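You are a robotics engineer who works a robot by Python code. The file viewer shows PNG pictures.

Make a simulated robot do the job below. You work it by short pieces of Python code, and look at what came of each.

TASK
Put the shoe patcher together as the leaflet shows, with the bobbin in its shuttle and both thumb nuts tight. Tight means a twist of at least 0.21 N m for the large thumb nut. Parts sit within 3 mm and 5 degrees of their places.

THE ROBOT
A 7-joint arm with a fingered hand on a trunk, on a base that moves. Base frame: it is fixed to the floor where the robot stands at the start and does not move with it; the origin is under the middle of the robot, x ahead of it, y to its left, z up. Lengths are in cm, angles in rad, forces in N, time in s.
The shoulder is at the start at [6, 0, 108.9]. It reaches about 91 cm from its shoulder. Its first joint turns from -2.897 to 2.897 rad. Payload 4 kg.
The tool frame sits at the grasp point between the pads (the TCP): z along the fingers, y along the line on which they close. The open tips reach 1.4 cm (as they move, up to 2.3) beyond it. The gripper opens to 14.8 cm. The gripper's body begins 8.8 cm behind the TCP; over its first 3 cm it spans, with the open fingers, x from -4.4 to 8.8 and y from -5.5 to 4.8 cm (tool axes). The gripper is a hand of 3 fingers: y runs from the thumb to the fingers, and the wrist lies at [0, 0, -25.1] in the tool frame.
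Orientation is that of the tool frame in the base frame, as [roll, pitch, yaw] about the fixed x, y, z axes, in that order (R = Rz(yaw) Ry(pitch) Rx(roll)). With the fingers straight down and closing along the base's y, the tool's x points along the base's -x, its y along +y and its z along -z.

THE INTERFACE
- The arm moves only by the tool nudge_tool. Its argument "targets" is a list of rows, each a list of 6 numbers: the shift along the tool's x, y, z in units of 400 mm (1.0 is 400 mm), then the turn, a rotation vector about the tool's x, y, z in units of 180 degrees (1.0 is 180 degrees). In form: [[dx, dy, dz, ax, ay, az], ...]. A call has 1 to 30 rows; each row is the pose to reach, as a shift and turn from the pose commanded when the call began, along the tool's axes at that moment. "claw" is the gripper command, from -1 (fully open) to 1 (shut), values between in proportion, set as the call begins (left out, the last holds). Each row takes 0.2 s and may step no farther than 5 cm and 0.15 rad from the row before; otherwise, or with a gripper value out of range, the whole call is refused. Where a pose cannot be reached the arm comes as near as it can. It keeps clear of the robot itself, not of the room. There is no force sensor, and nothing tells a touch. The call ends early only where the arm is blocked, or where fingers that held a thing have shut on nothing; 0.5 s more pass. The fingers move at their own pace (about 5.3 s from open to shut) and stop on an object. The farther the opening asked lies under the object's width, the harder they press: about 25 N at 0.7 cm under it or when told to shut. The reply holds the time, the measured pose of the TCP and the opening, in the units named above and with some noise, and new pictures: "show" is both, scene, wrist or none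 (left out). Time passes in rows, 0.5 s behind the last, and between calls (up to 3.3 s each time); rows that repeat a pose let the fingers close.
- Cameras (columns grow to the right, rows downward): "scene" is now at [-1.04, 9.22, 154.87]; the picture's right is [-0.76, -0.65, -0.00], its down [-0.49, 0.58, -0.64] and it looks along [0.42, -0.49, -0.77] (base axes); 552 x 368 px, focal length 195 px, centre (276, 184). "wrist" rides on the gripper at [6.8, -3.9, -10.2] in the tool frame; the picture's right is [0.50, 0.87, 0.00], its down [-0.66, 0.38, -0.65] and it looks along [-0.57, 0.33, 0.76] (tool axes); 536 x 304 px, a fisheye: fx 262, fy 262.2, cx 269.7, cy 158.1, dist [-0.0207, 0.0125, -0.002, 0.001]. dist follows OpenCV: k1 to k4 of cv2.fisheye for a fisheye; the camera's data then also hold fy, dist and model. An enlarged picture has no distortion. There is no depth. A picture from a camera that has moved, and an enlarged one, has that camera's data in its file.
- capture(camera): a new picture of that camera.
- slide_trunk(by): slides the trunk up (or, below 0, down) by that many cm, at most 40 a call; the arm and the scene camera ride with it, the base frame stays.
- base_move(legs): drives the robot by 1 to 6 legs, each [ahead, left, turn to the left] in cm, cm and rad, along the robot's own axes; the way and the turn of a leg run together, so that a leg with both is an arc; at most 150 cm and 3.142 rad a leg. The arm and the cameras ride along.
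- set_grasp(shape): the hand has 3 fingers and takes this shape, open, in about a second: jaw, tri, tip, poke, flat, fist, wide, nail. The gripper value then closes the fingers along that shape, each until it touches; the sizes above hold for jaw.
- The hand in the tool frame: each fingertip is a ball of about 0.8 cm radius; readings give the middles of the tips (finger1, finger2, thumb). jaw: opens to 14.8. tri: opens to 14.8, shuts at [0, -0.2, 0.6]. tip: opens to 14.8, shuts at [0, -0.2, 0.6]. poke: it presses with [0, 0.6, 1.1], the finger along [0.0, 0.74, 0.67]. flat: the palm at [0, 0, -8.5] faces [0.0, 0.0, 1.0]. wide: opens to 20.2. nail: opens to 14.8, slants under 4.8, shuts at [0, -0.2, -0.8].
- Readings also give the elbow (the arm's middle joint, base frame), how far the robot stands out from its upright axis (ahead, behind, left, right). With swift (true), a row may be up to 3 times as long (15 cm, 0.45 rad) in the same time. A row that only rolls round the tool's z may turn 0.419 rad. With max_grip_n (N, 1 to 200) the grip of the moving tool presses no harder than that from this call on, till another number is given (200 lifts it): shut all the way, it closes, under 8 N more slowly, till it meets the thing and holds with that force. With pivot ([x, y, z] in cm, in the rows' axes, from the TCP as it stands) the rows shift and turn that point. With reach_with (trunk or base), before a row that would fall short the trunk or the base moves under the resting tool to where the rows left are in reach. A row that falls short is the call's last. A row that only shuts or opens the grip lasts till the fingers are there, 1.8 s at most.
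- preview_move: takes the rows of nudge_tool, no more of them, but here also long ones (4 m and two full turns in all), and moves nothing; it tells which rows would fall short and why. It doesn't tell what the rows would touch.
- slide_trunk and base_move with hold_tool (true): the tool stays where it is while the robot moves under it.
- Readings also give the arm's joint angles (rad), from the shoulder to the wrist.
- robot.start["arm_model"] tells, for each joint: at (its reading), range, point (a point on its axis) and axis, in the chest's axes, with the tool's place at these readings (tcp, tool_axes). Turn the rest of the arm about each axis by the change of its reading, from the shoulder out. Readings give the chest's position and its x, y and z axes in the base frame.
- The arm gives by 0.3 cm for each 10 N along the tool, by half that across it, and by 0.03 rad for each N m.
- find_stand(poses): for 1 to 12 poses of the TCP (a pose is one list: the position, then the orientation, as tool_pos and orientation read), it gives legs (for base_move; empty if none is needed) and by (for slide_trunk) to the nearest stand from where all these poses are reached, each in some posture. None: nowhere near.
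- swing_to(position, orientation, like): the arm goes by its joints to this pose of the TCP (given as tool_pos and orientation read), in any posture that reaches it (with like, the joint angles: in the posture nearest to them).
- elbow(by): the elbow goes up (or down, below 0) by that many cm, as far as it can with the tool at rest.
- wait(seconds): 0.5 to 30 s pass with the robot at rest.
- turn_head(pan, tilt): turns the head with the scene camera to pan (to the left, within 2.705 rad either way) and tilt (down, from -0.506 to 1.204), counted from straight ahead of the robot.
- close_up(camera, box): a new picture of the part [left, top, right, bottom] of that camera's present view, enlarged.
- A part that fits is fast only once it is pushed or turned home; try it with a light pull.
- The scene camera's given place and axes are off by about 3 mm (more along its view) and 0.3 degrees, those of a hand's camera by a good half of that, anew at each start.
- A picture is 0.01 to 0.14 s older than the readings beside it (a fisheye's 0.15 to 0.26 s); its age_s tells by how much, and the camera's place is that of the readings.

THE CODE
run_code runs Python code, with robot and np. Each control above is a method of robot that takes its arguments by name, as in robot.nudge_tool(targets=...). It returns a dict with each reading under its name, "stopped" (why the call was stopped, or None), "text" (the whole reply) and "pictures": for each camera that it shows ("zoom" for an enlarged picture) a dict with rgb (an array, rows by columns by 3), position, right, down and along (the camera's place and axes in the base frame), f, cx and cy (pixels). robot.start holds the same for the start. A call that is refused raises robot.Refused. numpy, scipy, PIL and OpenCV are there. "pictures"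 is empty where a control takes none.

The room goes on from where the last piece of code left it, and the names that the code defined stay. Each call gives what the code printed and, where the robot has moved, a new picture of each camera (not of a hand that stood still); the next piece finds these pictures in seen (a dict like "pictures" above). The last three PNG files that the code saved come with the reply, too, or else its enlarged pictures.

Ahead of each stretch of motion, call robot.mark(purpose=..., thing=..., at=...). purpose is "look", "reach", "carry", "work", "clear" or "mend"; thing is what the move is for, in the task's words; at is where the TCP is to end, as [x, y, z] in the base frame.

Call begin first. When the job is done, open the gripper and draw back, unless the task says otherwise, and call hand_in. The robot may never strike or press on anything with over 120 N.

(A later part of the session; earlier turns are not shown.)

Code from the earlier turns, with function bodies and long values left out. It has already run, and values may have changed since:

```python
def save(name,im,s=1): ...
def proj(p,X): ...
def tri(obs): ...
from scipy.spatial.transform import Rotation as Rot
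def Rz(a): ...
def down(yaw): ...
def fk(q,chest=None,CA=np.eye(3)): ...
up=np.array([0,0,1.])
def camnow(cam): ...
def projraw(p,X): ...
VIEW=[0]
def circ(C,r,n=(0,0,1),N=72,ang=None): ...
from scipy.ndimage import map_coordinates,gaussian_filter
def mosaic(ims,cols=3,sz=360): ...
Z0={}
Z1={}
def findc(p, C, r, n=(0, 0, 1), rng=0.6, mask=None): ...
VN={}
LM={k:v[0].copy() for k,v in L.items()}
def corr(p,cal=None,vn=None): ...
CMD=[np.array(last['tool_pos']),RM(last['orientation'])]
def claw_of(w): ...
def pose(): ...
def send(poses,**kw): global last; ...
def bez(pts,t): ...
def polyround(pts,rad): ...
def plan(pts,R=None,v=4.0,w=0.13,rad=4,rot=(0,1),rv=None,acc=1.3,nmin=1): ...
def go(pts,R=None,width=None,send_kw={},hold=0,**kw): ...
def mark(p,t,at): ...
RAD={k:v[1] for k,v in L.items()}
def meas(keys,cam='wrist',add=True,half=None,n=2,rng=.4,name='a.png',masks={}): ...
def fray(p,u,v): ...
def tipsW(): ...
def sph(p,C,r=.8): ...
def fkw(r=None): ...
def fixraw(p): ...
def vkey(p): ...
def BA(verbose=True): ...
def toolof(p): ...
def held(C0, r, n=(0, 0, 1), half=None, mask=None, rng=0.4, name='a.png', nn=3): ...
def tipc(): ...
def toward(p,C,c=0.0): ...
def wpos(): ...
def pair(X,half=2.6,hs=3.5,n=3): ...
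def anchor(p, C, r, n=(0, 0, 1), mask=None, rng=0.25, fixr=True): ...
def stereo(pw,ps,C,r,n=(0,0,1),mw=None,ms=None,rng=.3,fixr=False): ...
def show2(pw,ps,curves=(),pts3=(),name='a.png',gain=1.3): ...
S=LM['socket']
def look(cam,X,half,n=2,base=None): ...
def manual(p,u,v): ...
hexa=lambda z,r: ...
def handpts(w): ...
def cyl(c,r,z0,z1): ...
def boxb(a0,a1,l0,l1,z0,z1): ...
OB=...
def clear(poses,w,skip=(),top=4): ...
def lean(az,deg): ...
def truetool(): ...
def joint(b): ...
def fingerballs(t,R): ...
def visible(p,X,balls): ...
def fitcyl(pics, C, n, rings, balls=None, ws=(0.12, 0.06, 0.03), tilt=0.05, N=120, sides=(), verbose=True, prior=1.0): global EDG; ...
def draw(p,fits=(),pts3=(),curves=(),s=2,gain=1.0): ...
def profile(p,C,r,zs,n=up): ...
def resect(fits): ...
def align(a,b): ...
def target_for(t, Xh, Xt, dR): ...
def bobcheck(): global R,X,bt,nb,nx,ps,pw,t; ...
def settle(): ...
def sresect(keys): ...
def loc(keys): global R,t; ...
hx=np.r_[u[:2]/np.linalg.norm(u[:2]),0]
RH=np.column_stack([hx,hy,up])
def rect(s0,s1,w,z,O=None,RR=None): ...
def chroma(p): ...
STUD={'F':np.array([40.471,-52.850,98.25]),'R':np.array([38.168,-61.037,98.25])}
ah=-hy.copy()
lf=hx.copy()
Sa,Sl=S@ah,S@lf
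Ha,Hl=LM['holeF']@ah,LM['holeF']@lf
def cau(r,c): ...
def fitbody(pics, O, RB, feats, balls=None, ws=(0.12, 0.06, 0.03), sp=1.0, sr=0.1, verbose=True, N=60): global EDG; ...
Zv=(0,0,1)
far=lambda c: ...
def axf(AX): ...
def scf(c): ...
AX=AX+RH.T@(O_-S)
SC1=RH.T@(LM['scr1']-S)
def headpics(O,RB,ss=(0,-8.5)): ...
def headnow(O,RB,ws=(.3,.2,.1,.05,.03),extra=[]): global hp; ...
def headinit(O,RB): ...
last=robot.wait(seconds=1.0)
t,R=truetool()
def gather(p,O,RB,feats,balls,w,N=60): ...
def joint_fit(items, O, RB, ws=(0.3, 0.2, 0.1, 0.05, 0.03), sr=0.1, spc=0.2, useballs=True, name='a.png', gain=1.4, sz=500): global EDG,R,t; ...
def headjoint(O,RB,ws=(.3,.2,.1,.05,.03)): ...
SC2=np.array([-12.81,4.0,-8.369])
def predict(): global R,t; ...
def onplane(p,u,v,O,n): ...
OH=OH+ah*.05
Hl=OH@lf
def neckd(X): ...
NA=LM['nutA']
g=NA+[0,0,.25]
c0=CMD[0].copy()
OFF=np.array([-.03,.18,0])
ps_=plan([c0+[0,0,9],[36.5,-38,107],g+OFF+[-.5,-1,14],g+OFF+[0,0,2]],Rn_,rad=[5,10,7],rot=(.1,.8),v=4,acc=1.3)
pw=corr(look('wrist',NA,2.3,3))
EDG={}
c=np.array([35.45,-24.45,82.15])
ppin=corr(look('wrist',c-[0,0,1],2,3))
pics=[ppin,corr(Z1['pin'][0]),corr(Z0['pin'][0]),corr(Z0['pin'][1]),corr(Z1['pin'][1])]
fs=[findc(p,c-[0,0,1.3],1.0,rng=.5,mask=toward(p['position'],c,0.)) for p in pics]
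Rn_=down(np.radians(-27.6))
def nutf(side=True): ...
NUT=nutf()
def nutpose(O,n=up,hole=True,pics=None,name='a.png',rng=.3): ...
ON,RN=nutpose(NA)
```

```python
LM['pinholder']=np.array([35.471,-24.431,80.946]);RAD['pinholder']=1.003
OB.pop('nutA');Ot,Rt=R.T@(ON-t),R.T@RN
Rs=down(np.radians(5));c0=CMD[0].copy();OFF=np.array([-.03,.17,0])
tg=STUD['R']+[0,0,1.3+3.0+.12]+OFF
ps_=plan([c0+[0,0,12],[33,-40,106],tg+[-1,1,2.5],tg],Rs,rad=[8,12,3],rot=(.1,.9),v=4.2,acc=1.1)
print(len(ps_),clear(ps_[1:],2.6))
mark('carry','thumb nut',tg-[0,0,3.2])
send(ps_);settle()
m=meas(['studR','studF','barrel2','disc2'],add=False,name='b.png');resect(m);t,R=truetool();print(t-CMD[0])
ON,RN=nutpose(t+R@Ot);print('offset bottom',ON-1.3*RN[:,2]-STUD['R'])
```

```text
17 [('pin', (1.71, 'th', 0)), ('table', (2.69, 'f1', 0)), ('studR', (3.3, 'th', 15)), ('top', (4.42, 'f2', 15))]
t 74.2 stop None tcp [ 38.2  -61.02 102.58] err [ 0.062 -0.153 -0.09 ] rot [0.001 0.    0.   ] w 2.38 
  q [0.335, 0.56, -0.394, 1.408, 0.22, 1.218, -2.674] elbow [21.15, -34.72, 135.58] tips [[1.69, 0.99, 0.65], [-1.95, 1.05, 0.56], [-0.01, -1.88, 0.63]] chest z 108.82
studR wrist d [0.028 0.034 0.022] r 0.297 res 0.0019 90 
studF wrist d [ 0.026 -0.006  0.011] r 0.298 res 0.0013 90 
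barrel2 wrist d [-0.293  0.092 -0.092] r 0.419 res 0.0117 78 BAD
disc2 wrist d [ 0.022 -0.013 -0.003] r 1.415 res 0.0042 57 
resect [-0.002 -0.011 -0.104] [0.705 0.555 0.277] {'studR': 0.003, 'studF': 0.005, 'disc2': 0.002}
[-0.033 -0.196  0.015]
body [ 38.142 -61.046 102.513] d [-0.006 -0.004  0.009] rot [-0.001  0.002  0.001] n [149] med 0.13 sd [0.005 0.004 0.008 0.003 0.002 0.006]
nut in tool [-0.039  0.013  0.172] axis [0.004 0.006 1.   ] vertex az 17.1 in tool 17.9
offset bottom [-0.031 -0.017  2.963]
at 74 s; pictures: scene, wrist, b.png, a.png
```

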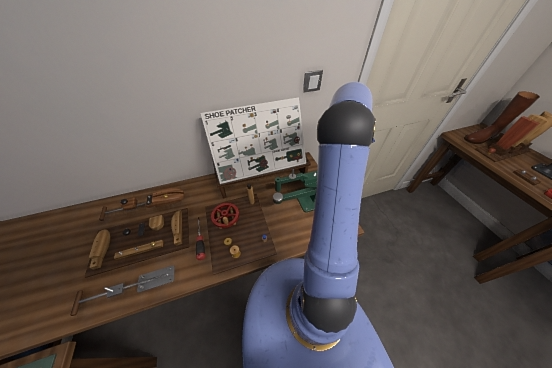

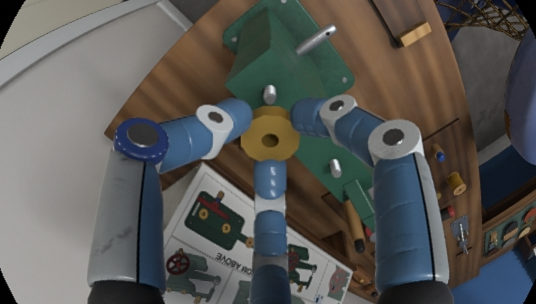

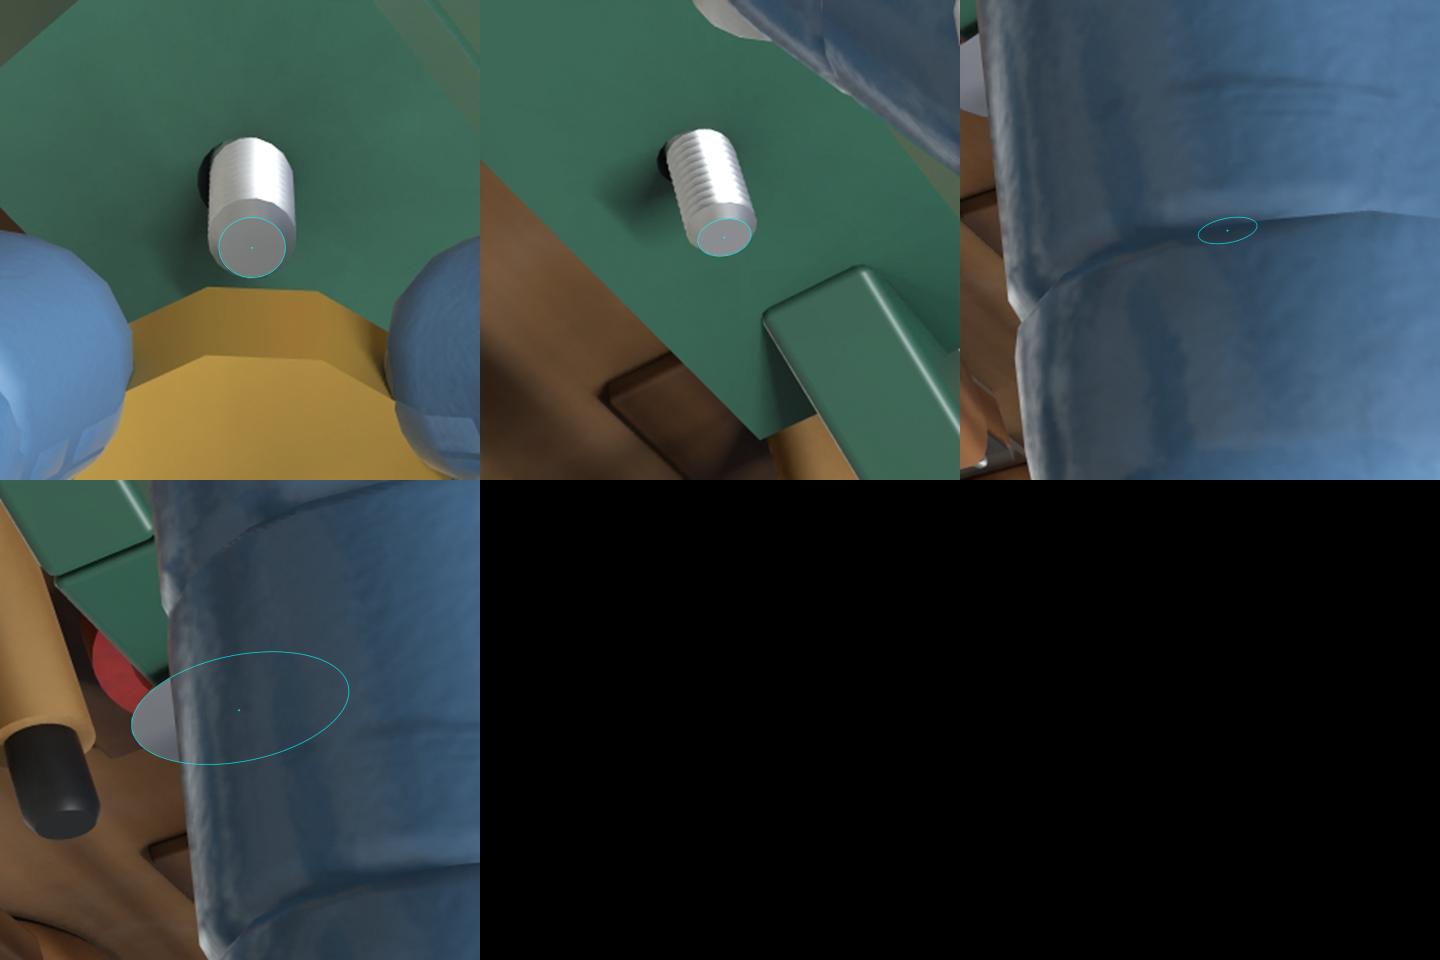

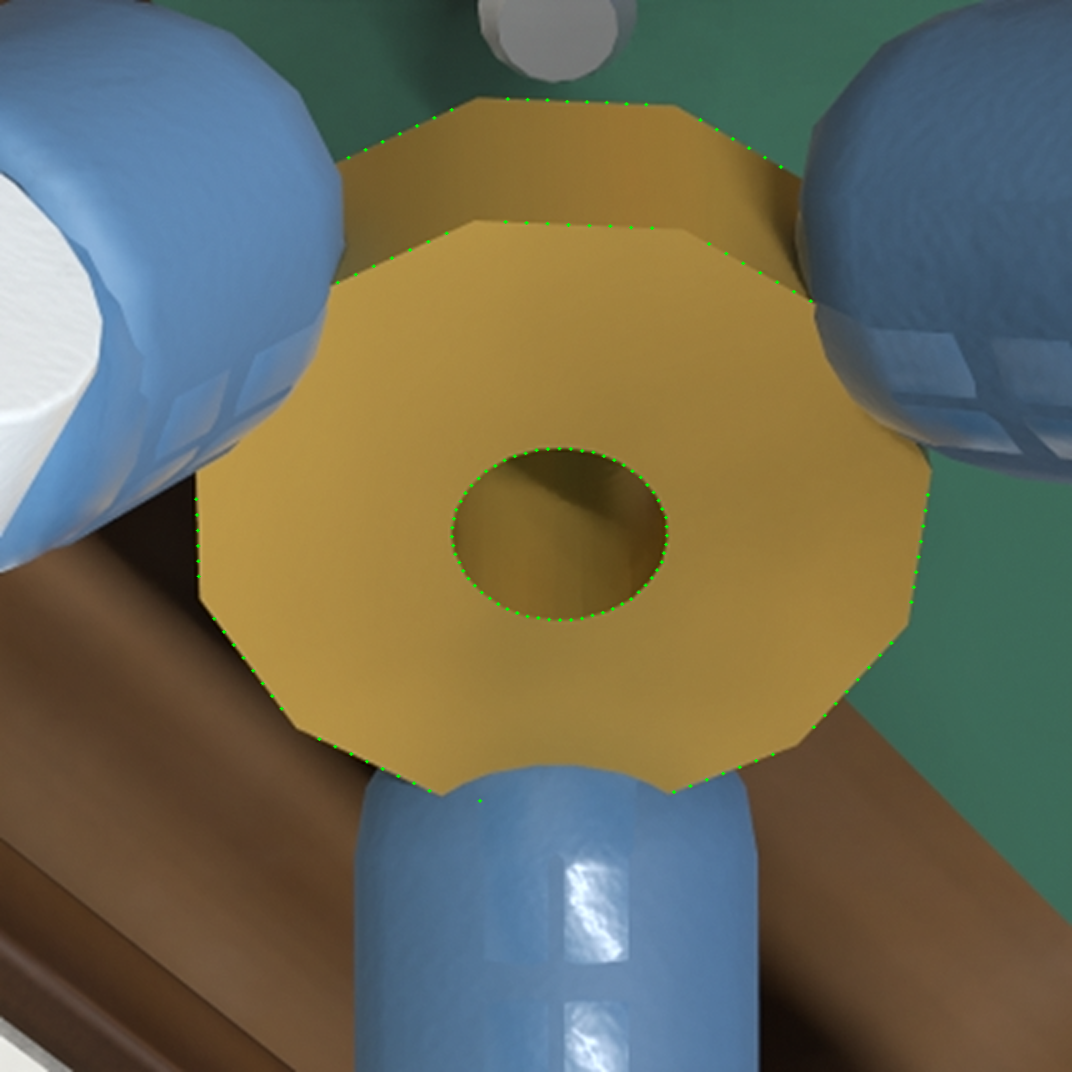

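```python
SF={k:RH.T@(STUD[k]-S) for k in 'FR'}
def statics(keys):
    it=[];b=camnow('wrist')
    for k in keys:
        if k in('F','R'): c,ft,ch,hf=SF[k],[('c',SF[k],Zv,.299,None)],False,1.0
        elif k=='ax': c,ft,ch,hf=AX-[0,2.3,0],axf(AX),True,2.8
        elif k=='s1': c,ft,ch,hf=SC1,[('c',SC1-[0,0,.15],Zv,.415,-.5)],True,1.2
        elif k=='s2': c,ft,ch,hf=SC2,[('c',SC2-[0,0,.15],Zv,.415,-.5)],True,1.2
        else: c=RH.T@(LM[k]-S);ft,ch,hf=[('c',c,Zv,RAD[k],None)],False,max(1.2,RAD[k]*1.5)
        uv=projraw(b,S+RH@c)
        if not(3<uv[0]<533 and 3<uv[1]<301): continue
        p=look('wrist',S+RH@c,hf,3,b)
        if p is None: continue
        p=corr(p);it.append((chroma(p) if ch else p,ft,False))
    return it
def nutjoint(O,RB,keys,k,ws=(.2,.1,.05,.03),hole=True):
    p=corr(look('wrist',O,2.1,3));v=RB.T@(p['position']-O)
    low=[('l',f[1]-[0,0,.9],f[2]-[0,0,.9]) for f in NUT[1:] if (f[1]+f[2])[:2]@v[:2]/2.9/np.linalg.norm(v[:2])>.6]
    O,RB=joint_fit([(p,(NUT if hole else NUT[1:])+low,True)]+statics(keys),O,RB,ws,sr=.2,sz=420)
    xt=R.T@RB[:,0]
    print('bottom-stud',O-1.3*RB[:,2]-STUD[k],'axis',RB[:,2],'in tool',R.T@(O-t),'vertex az',round(np.degrees(np.arctan2(RB[1,0],RB[0,0]))%30,1),'in tool',round(np.degrees(np.arctan2(xt[1],xt[0]))%30,1))
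    return O,RB
ON,RN=nutjoint(ON,RN,['R','F','ax','s2','spool2'],'R',ws=(.08,.05,.03))
Ot,Rt=R.T@(ON-t),R.T@RN;dprev=t-CMD[0]
d=STUD['R']+[0,0,-.15]-(ON-1.3*RN[:,2]);c0=CMD[0].copy()
if np.linalg.norm(d[:2])<.1:
    send([(c0+d*[1,1,s],CMD[1]) for s in(.2,.5,.75,.9,1)])
    predict();ON,RN=nutjoint(t+R@Ot,R@Rt,['F','ax','s2','s1'],'R')
```

```text
joint d [ 0.007 -0.009  0.01 ] rot [0.    0.003 0.001] cam [-0.039  0.021 -0.115] [-0.131  3.111 -0.466] sd [0.005 0.004 0.009 0.003 0.002 0.006] 
  n [149, 60, 60, 60, 40, 60] med [0.15, 0.23, 0.25, 0.77, 0.65, 0.16] true-cmd [-0.028 -0.206  0.03 ]
bottom-stud [-0.027 -0.025  2.972] axis [0.007 0.005 1.   ] in tool [-0.042  0.014  0.178] vertex az 17.2 in tool 17.9
t 75.7 stop None tcp [ 38.24 -61.04  99.41] err [ 0.075 -0.198 -0.138] rot [-0.001 -0.     0.   ] w 2.42 
  q [0.339, 0.586, -0.379, 1.464, 0.229, 1.134, -2.679] elbow [21.4, -35.19, 134.69] tips [[1.69, 0.99, 0.65], [-1.95, 1.05, 0.56], [-0.01, -1.88, 0.63]] chest z 108.82
joint d [-0.002  0.023  0.077] rot [-0.011 -0.001  0.   ] cam [ 0.065  0.029 -0.143] [-0.16   1.306  1.537] sd [0.006 0.005 0.009 0.003 0.002 0.006] 
  n [152, 58, 65, 40] med [0.14, 0.18, 0.37, 0.51] true-cmd [-0.    -0.183  0.077]
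bottom-stud [ 0.004  0.006 -0.072] axis [0.003 0.018 1.   ] in tool [-0.013  0.016  0.147] vertex az 17.1 in tool 17.8
at 76 s; pictures: scene, wrist, a.png
```

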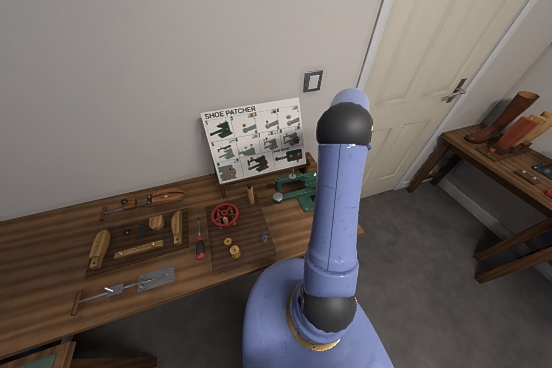

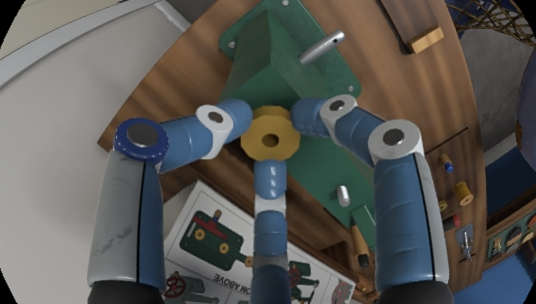

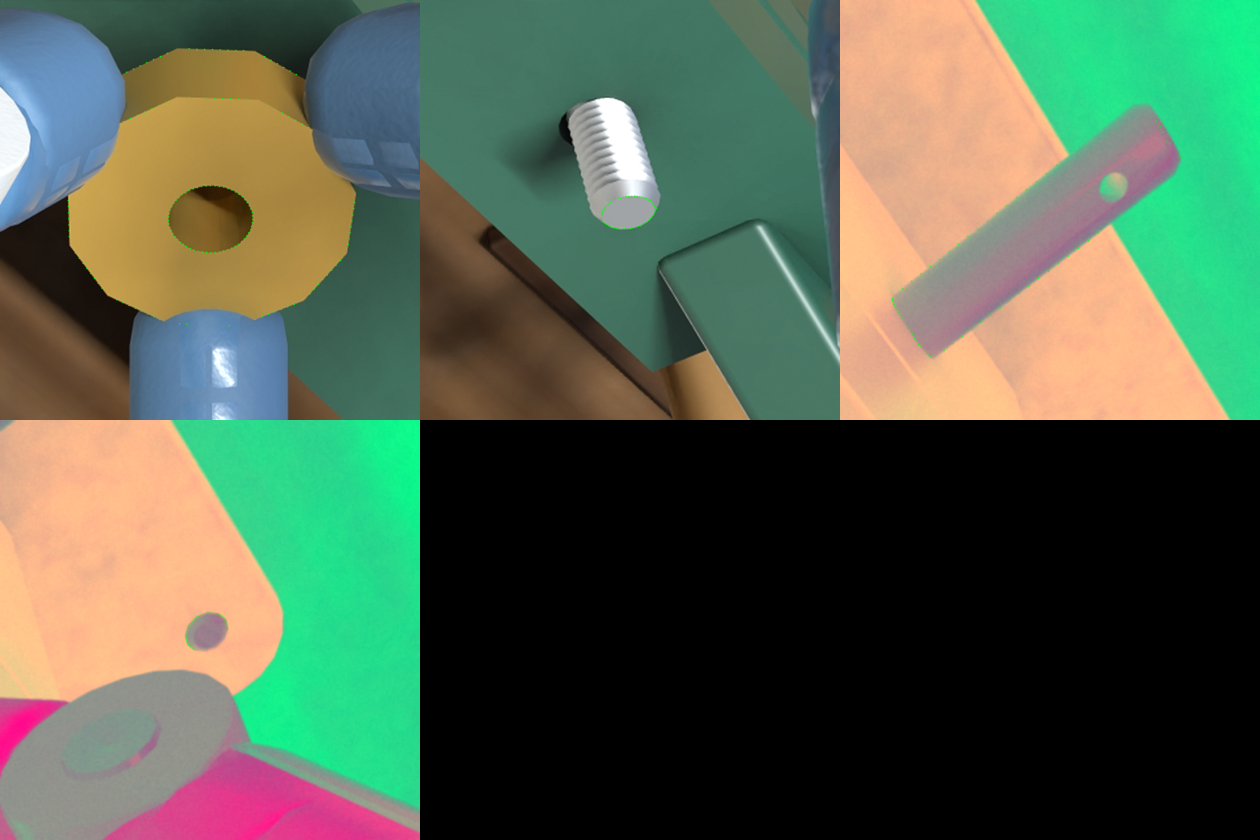

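```python
Ot,Rt=R.T@(ON-t),R.T@RN;dprev=t-CMD[0]
mark('work','thumb nut',STUD['R']+[0,0,.1])
send([(CMD[0]+[0,0,-.25],CMD[1])])
predict();ON,RN=nutjoint(t+R@Ot,R@Rt,['F','ax','s2','s1'],'R')
```

```text
t 76.2 stop None tcp [ 38.2  -60.92  99.24] err [ 0.035 -0.078 -0.058] rot [-0.001 -0.     0.   ] w 2.43 
  q [0.34, 0.588, -0.379, 1.468, 0.229, 1.129, -2.681] elbow [21.41, -35.07, 134.78] tips [[1.69, 0.99, 0.65], [-1.82, 1.11, 0.63], [-0.01, -1.88, 0.63]] chest z 108.82
joint d [-0.001 -0.017  0.031] rot [ 0.006 -0.003  0.016] cam [-0.065  0.064 -0.178] [-0.514  0.797  1.084] sd [0.006 0.005 0.009 0.003 0.002 0.006] 
  n [152, 59, 63, 40, 40] med [0.14, 0.33, 0.71, 0.35, 0.53] true-cmd [ 0.003 -0.192  0.125]
bottom-stud [ 0.009 -0.004 -0.292] axis [-0.002  0.012  1.   ] in tool [-0.007  0.008  0.164] vertex az 18.2 in tool 16.8
at 76 s; pictures: scene, wrist, a.png
```

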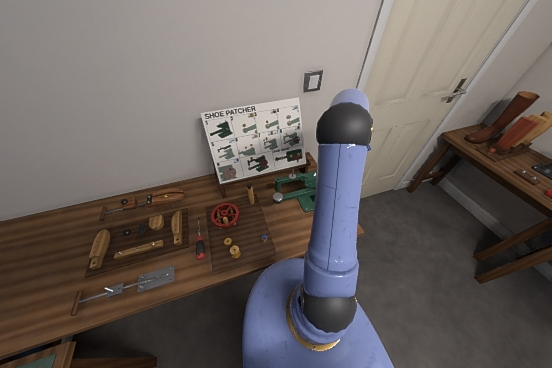

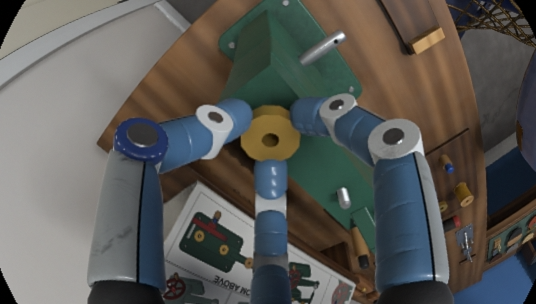

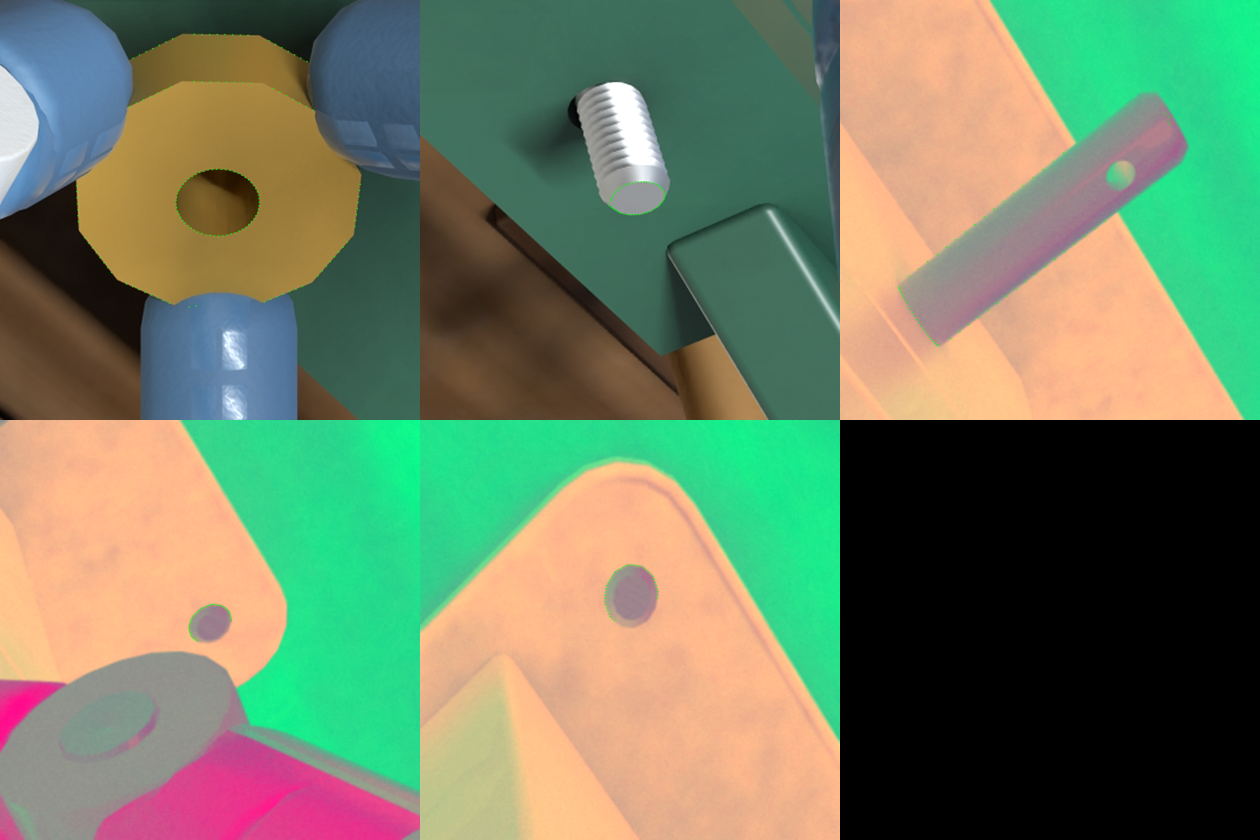

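```python
Ot,Rt=R.T@(ON-t),R.T@RN;dprev=t-CMD[0]
send([(CMD[0]+[0,0,-.3],CMD[1])])
predict();ON,RN=nutjoint(t+R@Ot,R@Rt,['F','ax','s2','s1'],'R')
```

```text
t 76.7 stop None tcp [ 38.2  -60.92  99.05] err [ 0.035 -0.078  0.052] rot [-0.001 -0.     0.   ] w 2.43 
  q [0.342, 0.592, -0.377, 1.471, 0.23, 1.122, -2.681] elbow [21.49, -35.16, 134.91] tips [[1.69, 0.99, 0.65], [-1.82, 1.11, 0.63], [-0.01, -1.88, 0.63]] chest z 108.82
joint d [ 0.012 -0.006  0.057] rot [0.006 0.004 0.004] cam [-0.128  0.054 -0.111] [ 0.465 -0.178  0.767] sd [0.006 0.005 0.008 0.003 0.002 0.006] 
  n [151, 58, 65, 39, 40] med [0.15, 0.23, 0.67, 0.36, 0.55] true-cmd [ 0.022 -0.199  0.17 ]
bottom-stud [ 0.014 -0.002 -0.535] axis [0.003 0.006 1.   ] in tool [-0.     0.01   0.153] vertex az 18.4 in tool 16.5
at 77 s; pictures: scene, wrist, a.png
```

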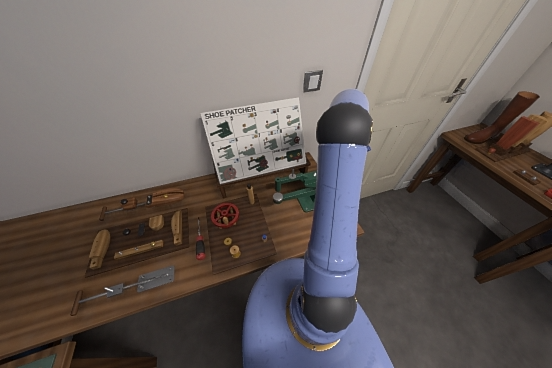

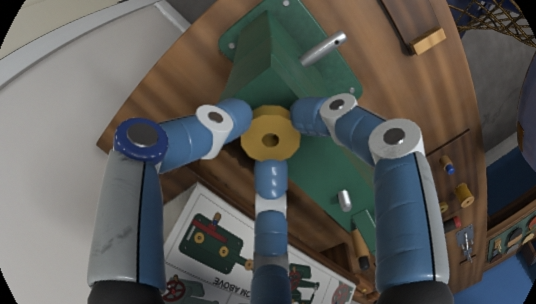

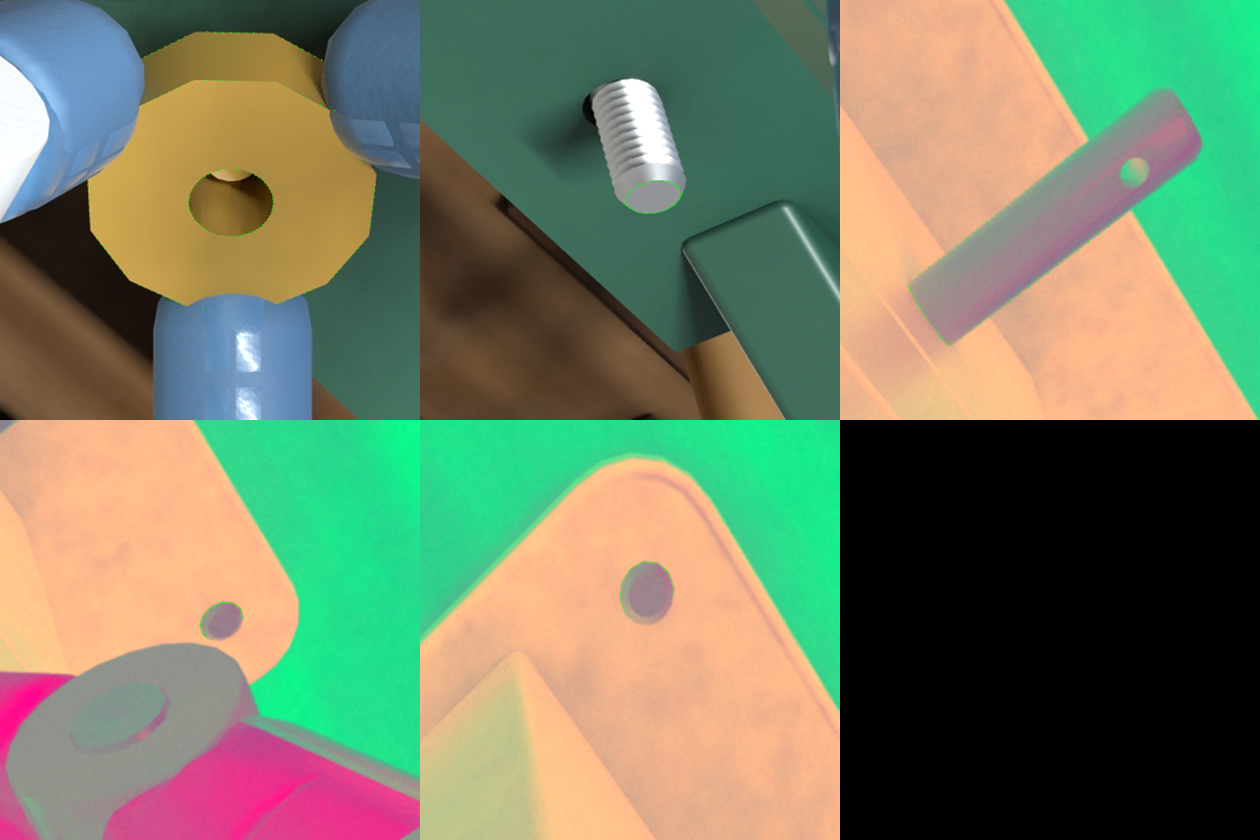

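```python
Ot,Rt=R.T@(ON-t),R.T@RN;dprev=t-CMD[0]
send([(CMD[0]+[0,0,-.3],CMD[1])])
predict();ON,RN=nutjoint(t+R@Ot,R@Rt,['F','ax','s2','s1'],'R',hole=False)
```

```text
t 77.2 stop None tcp [ 38.22 -60.98  98.72] err [ 0.055 -0.138  0.022] rot [-0.001 -0.     0.   ] w 2.47 
  q [0.34, 0.593, -0.375, 1.477, 0.23, 1.115, -2.681] elbow [21.58, -35.22, 134.84] tips [[1.71, 0.91, 0.61], [-1.79, 1.08, 0.48], [-0.01, -1.88, 0.63]] chest z 108.82
joint d [-0.029 -0.004  0.108] rot [-0.    -0.001  0.006] cam [ 0.002  0.089 -0.234] [ 0.043 -0.065  0.349] sd [0.006 0.005 0.009 0.003 0.003 0.006] 
  n [88, 58, 62, 27, 40] med [0.14, 0.21, 0.51, 0.32, 0.5] true-cmd [ 0.012 -0.193  0.276]
bottom-stud [-0.013 -0.006 -0.727] axis [0.001 0.006 1.   ] in tool [0.02  0.001 0.151] vertex az 18.8 in tool 16.2
at 77 s; pictures: scene, wrist, a.png
```

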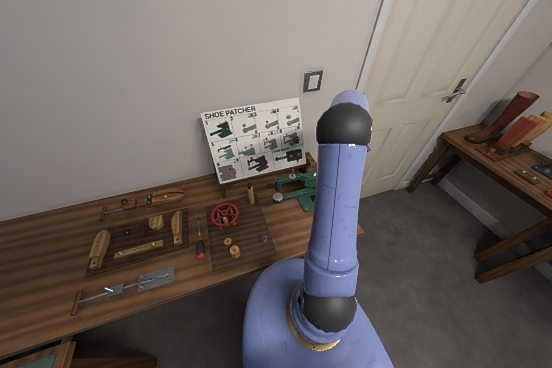

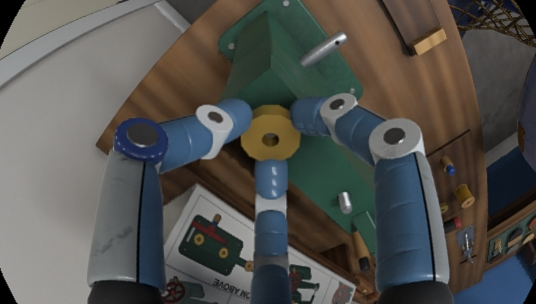

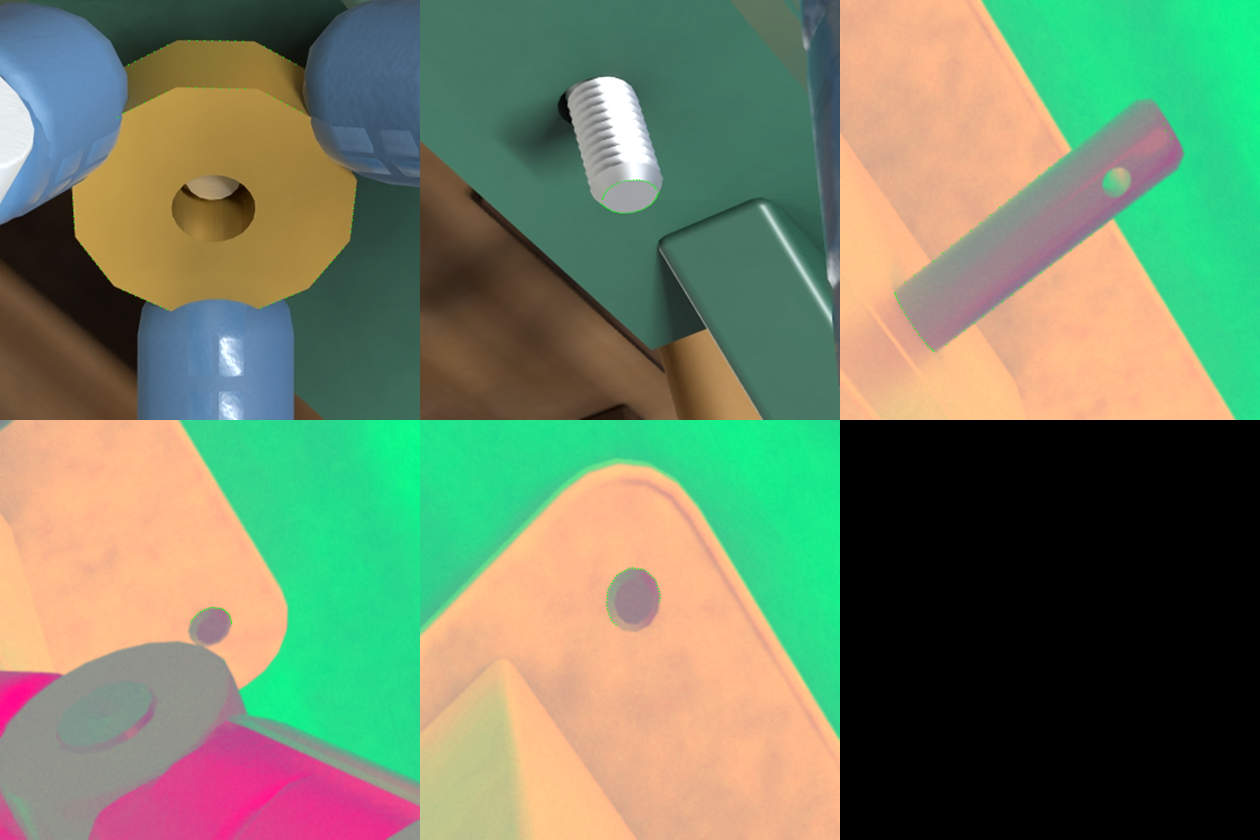

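```python
def wait(s=.5):
    global last
    last=robot.wait(seconds=s);VIEW[0]+=1
    print('t',last['clock'],'err',pose()[0]-CMD[0],'fk err',fkw()[0]-CMD[0],'rot',Rot.from_matrix(pose()[1]@CMD[1].T).as_rotvec(),last['width'],last['fingertips'])
for q,dz in(([0.335,0.56,-0.394,1.408,0.22,1.218,-2.674],102.67),([0.339,0.586,-0.379,1.464,0.229,1.134,-2.679],99.548),([0.34,0.588,-0.379,1.468,0.229,1.129,-2.681],99.298),([0.342,0.592,-0.377,1.471,0.23,1.122,-2.681],98.998),(last['joint angles'],98.698)): print(fk(q)[0][2]+108.82-dz)
Ot,Rt=R.T@(ON-t),R.T@RN;dprev=t-CMD[0]
wait();predict();ON,RN=nutjoint(t+R@Ot,R@Rt,['F','ax','s2','s1'],'R',hole=False)
```

```text
-0.048159963558561
-0.04062340441888068
-0.010748985001626465
-0.015043715337341723
0.04098334927309111
t 77.7 err [ 0.045 -0.138  0.022] fk err [ 0.039 -0.058  0.045] rot [-0.001 -0.     0.   ] 2.42 [[1.69, 0.97, 0.6], [-1.79, 1.08, 0.48], [-0.01, -1.88, 0.63]]
joint d [-0.023 -0.027 -0.131] rot [0.004 0.001 0.001] cam [ 0.019 -0.022 -0.105] [ 0.314 -0.083  0.587] sd [0.006 0.005 0.009 0.003 0.002 0.006] 
  n [90, 58, 64, 31, 40] med [0.11, 0.19, 0.5, 0.39, 0.4] true-cmd [-0.003 -0.183  0.105]
bottom-stud [-0.037 -0.027 -0.858] axis [0.002 0.002 1.   ] in tool [ 0.031 -0.035  0.111] vertex az 18.8 in tool 16.1
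at 78 s; pictures: scene, wrist, a.png
```

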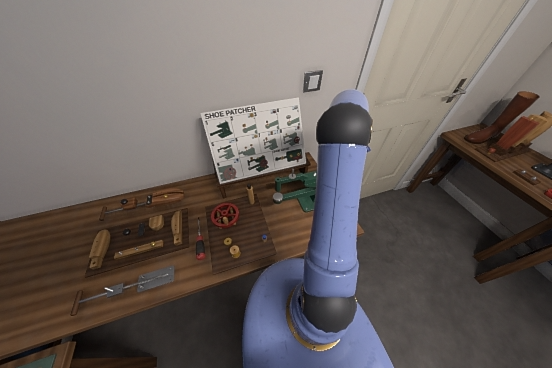

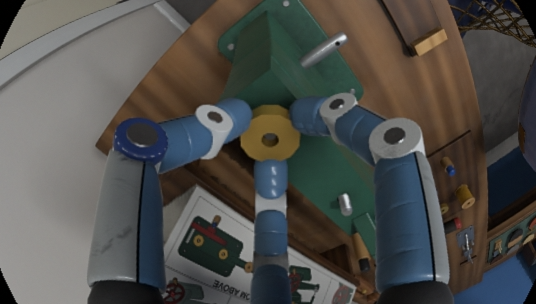

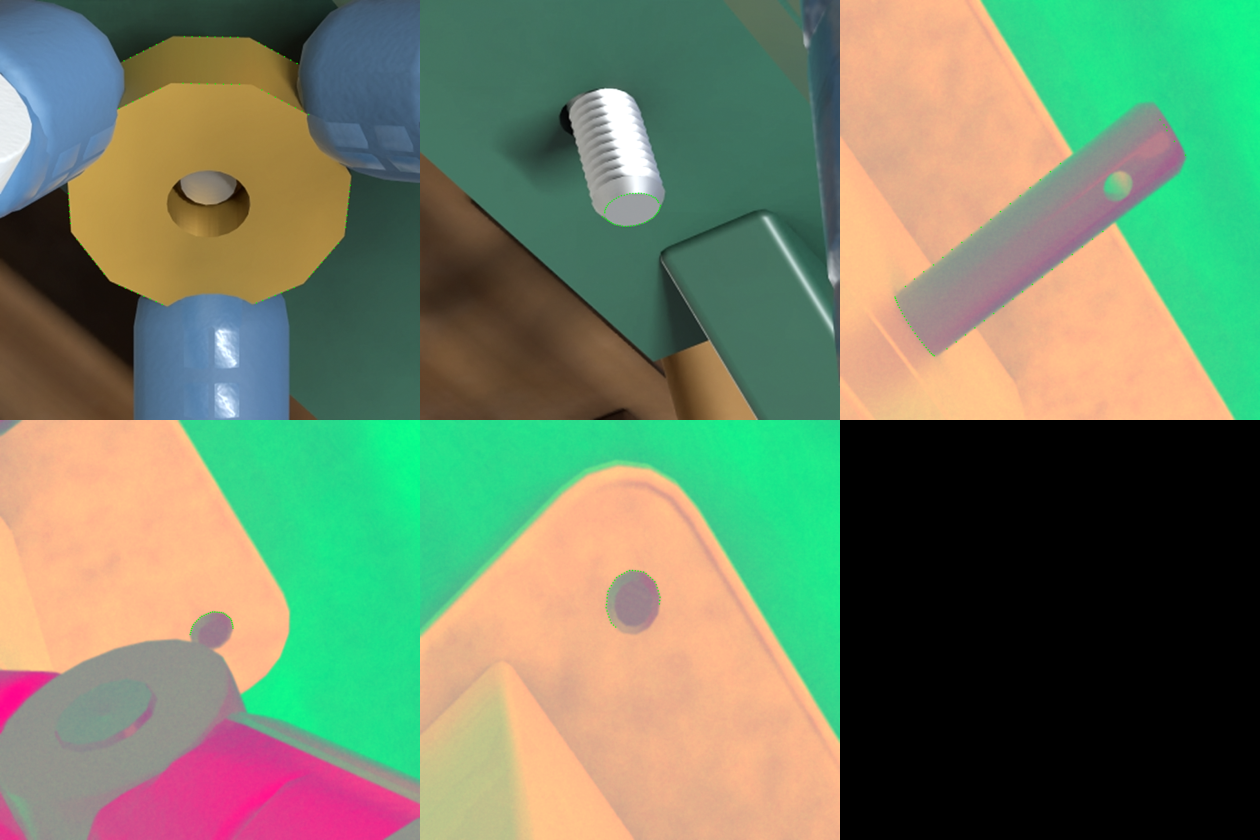

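```python
def roll(ang,dz=0,step=.41,hold=0,**kw):
    # ang>0: clockwise from above
    n=int(np.ceil(abs(ang)/step+1));w=np.ones(n);w[0]=w[-1]=.5
    if n==1: w[:]=1
    s=np.cumsum(w)/w.sum();c0,R0_=CMD[0].copy(),CMD[1].copy()
    ps=[(c0+R0_@[0,0,-dz*u],R0_@Rz(ang*u)) for u in s];ps+=[ps[-1]]*hold
    r=send(ps,**kw);print('  fk err',fkw()[0]-CMD[0]);return r
Ot,Rt=R.T@(ON-t),R.T@RN;dprev=t-CMD[0]
try: roll(5.5,-.11,hold=1)
except robot.Refused as e: print('refused',e)
predict();ON,RN=nutpose(t+R@Ot);ON,RN=nutjoint(ON,RN,['F','ax','s2','s1'],'R',hole=False)
```

```text
t 81.3 stop None tcp [ 38.17 -61.    98.63] err [ 0.005 -0.158  0.042] rot [-0.002 -0.006 -0.002] w 2.43 
  q [-0.155, 1.079, -1.44, 1.482, 1.072, 1.496, 2.304] elbow [33.8, -28.72, 124.4] tips [[1.61, 0.97, 0.65], [-1.83, 1.0, 0.65], [-0.01, -1.88, 0.63]] chest z 108.82
  fk err [ 0.002 -0.15   0.05 ]
body [ 38.238 -61.074  98.596] d [-0.002 -0.009  0.012] rot [-0.002  0.001  0.001] n [153] med 0.16 sd [0.002 0.006 0.008 0.002 0.003 0.006]
nut in tool [-0.011 -0.089  0.097] axis [0.    0.002 1.   ] vertex az 2.5 in tool 17.3
joint d [ 0.011 -0.14  -0.067] rot [-0.     0.003 -0.027] cam [ 0.125 -0.105 -0.021] [-3.23   2.102 26.878] sd [0.011 0.016 0.017 0.002 0.003 0.006] 
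  n [91, 66, 40] med [0.14, 1.25, 0.39] true-cmd [ 0.007 -0.326  0.05 ]
bottom-stud [ 0.076 -0.179 -1.02 ] axis [0.004 0.002 1.   ] in tool [-0.017 -0.089  0.108] vertex az 0.9 in tool 17.3
at 81 s; pictures: scene, wrist, a.png
```

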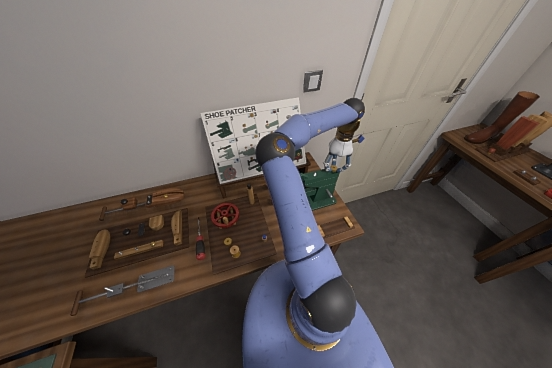

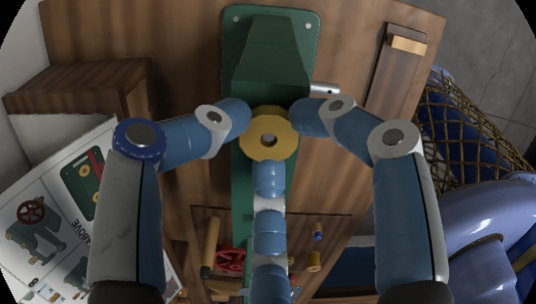

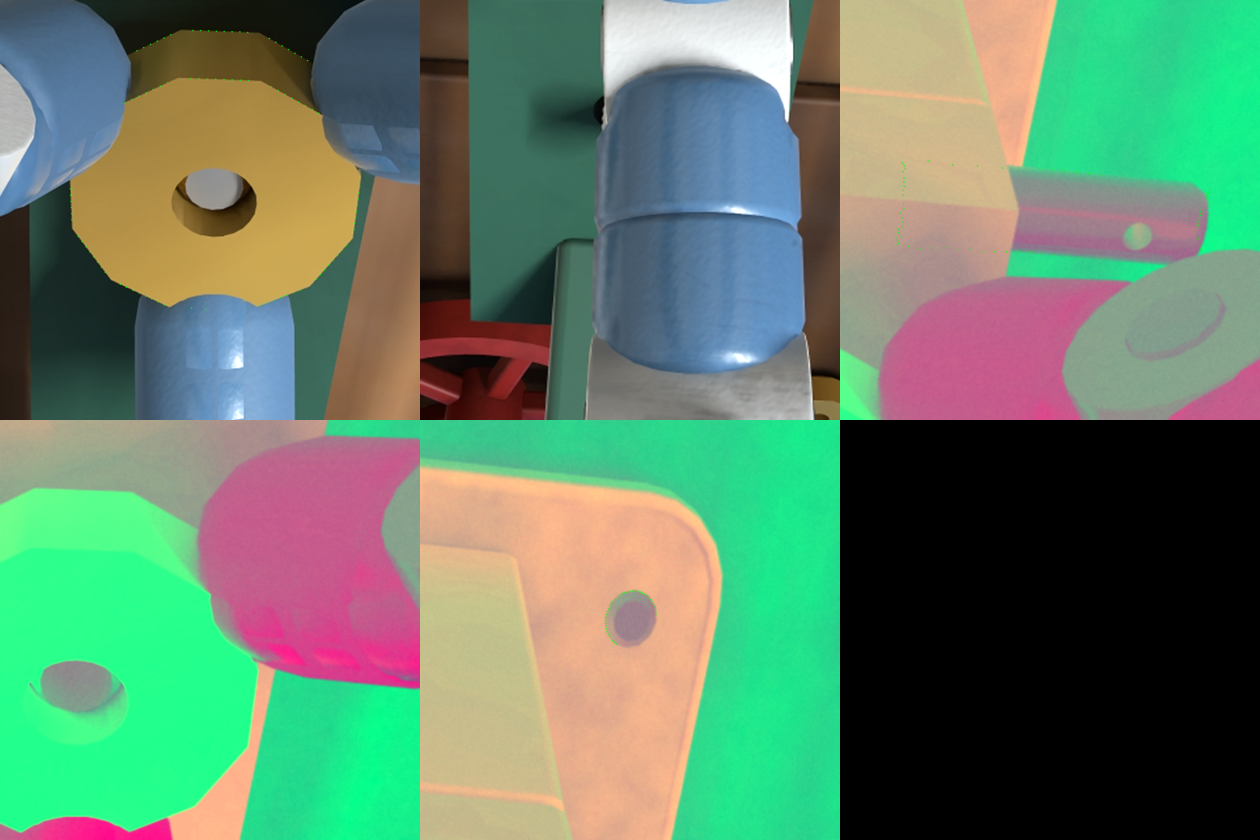

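```python
def nutdepth(k,O,dep0,p=None,name='a.png'):
    global t,R,EDG
    live=p is None
    if live: VN['wrist',VIEW[0]]=np.zeros(6);p=corr(look('wrist',O,2.1,4))
    t_,R_=toolof(p);fb=fingerballs(t_,R_);O=np.array(O)
    O=findc(p,O,1.475,up,rng=.45)['C'];best=None
    for a in np.radians(np.arange(0,30,5)):
        RB=Rz(a);M,e,nr,s=gather(p,O,RB,NUT[1:],fb,.06);r=np.sum((proj(p,M@RB.T+O)-e)*nr,1);sc=np.median(abs(r-np.median(r)))
        if best is None or sc<best[0]: best=(sc,RB)
    RB=best[1];v=RB.T@(p['position']-O);low=[('l',f[1]-[0,0,.9],f[2]-[0,0,.9]) for f in NUT[1:] if (f[1]+f[2])[:2]@v[:2]/2.9/np.linalg.norm(v[:2])>.6]
    O,RB=fitbody([p],O,RB,NUT[1:],fb,ws=(.1,.06,.03),verbose=False,sr=np.array([.005,.005,.2]))
    O,RB=fitbody([p],O,RB,NUT[1:]+low,fb,ws=(.05,.03),verbose=False);E1=EDG[id(p)]
    n=RB[:,2];sc=[];ds=np.arange(dep0-.25,dep0+.25,.02)
    ft=[('c',(0,0,0),Zv,.299,far(.0) if dep0>.25 else None)]
    im=gaussian_filter(np.asarray(p['rgb'],float),(1.5,1.5,0));v=p['position']-O;v[2]=0;v/=np.linalg.norm(v);U=circ([0,0,0],1,n,60);U=U[U@v<0] if dep0>.25 else U
    smp=lambda X:np.stack([map_coordinates(im[...,c],proj(p,X).T[::-1],order=1) for c in range(3)],1)
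    for d in ds: sc.append(np.sqrt(np.linalg.norm(smp(O-n*d+U*.315)-smp(O-n*d+U*.283),axis=1)).mean())
    C,_=fitbody([p],O-n*ds[np.argmax(sc)],RB,ft,None,ws=(.03,.02),verbose=False,sr=1e-4,sp=.05)
    dd=(C-p['position'])/np.linalg.norm(C-p['position']);sol=np.linalg.lstsq(np.column_stack([dd,n]),O-p['position'],rcond=None)[0];dep=sol[1]
    EDG={id(p):np.vstack([E1,EDG[id(p)]])}
    sh=STUD[k]+[0,0,dep]-O;xt=R_.T@RB[:,0]
    if live: t,R=t_+sh,R_
    print('nut top over stud top',round(dep,3),'gap to head',round(dep+.1,3),'miss',round(np.linalg.norm(p['position']+dd*sol[0]-(O-n*dep)),3),'axis',n,'\n  in tool',R_.T@(O-t_),'vertex az',round(np.degrees(np.arctan2(RB[1,0],RB[0,0]))%30,1),'in tool',round(np.degrees(np.arctan2(xt[1],xt[0]))%30,1),'true-cmd',t_+sh-CMD[0])
    if name: save(name,draw(p,gain=1.3))
    return dep,np.degrees(np.arctan2(RB[1,0],RB[0,0]))%30
dep,vaz=nutdepth('R',STUD['R']+[0,0,.33],.33)
```

```text
nut top over stud top 0.288 gap to head 0.388 miss 0.0 axis [0.    0.002 1.   ] 
  in tool [-0.01  -0.09   0.095] vertex az 2.4 in tool 17.4 true-cmd [-0.073 -0.145  0.045]
at 81 s; pictures: a.png
```

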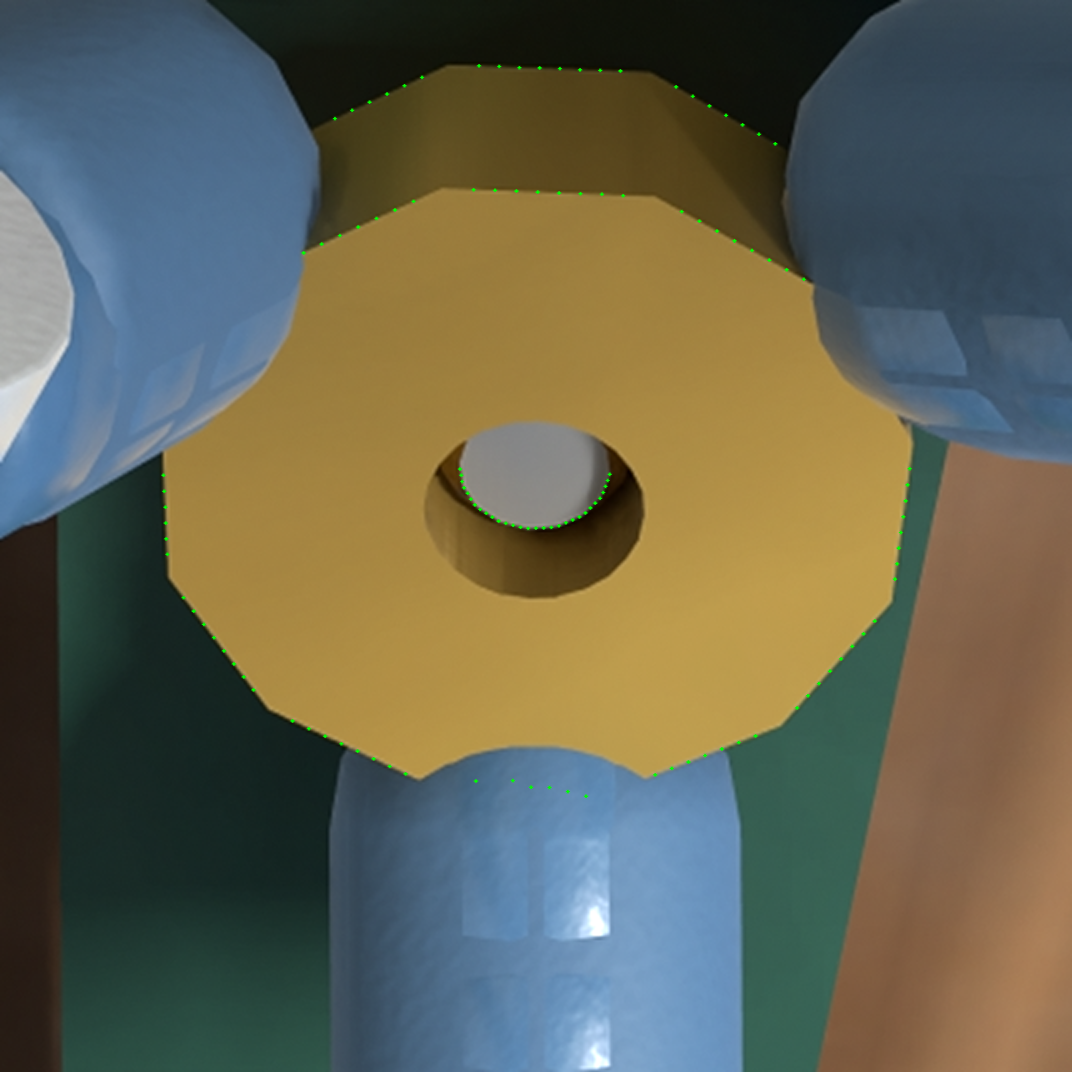

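```python
def rollprev(angs):
    ps=[(CMD[0],CMD[1]@Rz(a)) for a in angs];return send(ps,preview=True)
print(rollprev(np.linspace(-.4,-5.72,14)))
def regrip(back,dz=0,force=8):
    send([(CMD[0],CMD[1])],claw=claw_of(3.7))
    roll(-back,dz)
    send([(CMD[0],CMD[1])],claw=1,max_grip_n=force)
regrip(np.radians(327.6),.08)
roll(np.radians(330),-.115,hold=1)
dep,vaz=nutdepth('R',STUD['R']+[0,0,.17],.17)
```

```text
would fall short: row 8, 9, 10, 11, 12, 13 (row 8: joint 7 at its end (1 is at the shoulder); short by 0.0 cm and 2.199 rad; another posture of the arm reaches the last pose; with reach_with the robot looks for a place from which the rows are in reach)
fingertips at the last pose, as now bent (base frame): [[36.4, -60.5, 98.0], [39.6, -59.4, 98.0], [38.8, -62.7, 98.0]]
t 82.6 stop None tcp [ 38.17 -60.89  98.57] err [ 0.005 -0.048 -0.018] rot [-0.001 -0.004  0.001] w 3.61 
  q [-0.155, 1.079, -1.438, 1.484, 1.072, 1.494, 2.302] elbow [33.98, -28.52, 124.4] tips [[2.31, 1.39, 0.59], [-2.27, 1.31, 0.54], [-0.02, -2.63, 0.56]] chest z 108.82
t 86.0 stop None tcp [ 38.23 -60.85  98.6 ] err [ 0.065 -0.008 -0.068] rot [0.001 0.002 0.008] w 3.63 
  q [0.356, 0.593, -0.351, 1.475, 0.215, 1.114, -2.894] elbow [21.72, -35.25, 134.97] tips [[2.31, 1.39, 0.59], [-2.27, 1.31, 0.54], [-0.02, -2.63, 0.56]] chest z 108.86
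  fk err [ 0.09  -0.049 -0.003]
t 87.2 stop None tcp [ 38.2  -60.9   98.57] err [ 0.035 -0.058 -0.098] rot [0.001 0.002 0.001] w 2.4 
  q [0.356, 0.593, -0.353, 1.475, 0.216, 1.112, -2.889] elbow [21.47, -35.21, 134.88] tips [[1.61, 0.95, 0.56], [-1.83, 1.0, 0.59], [0.05, -2.03, 0.64]] chest z 108.86
t 90.8 stop None tcp [ 38.26 -61.03  98.55] err [ 0.095 -0.188 -0.003] rot [-0.003 -0.005 -0.008] w 2.46 
  q [-0.159, 1.091, -1.45, 1.485, 1.087, 1.499, 2.346] elbow [34.07, -28.52, 123.94] tips [[1.6, 0.95, 0.42], [-1.81, 0.99, 0.48], [0.05, -2.03, 0.64]] chest z 108.87
  fk err [ 0.096 -0.172 -0.059]
nut top over stud top 0.175 gap to head 0.275 miss 0.001 axis [-0.     0.001  1.   ] 
  in tool [ 0.016 -0.03   0.056] vertex az 4.3 in tool 12.8 true-cmd [-0.009 -0.163 -0.072]
at 91 s; pictures: scene, wrist, a.png
```

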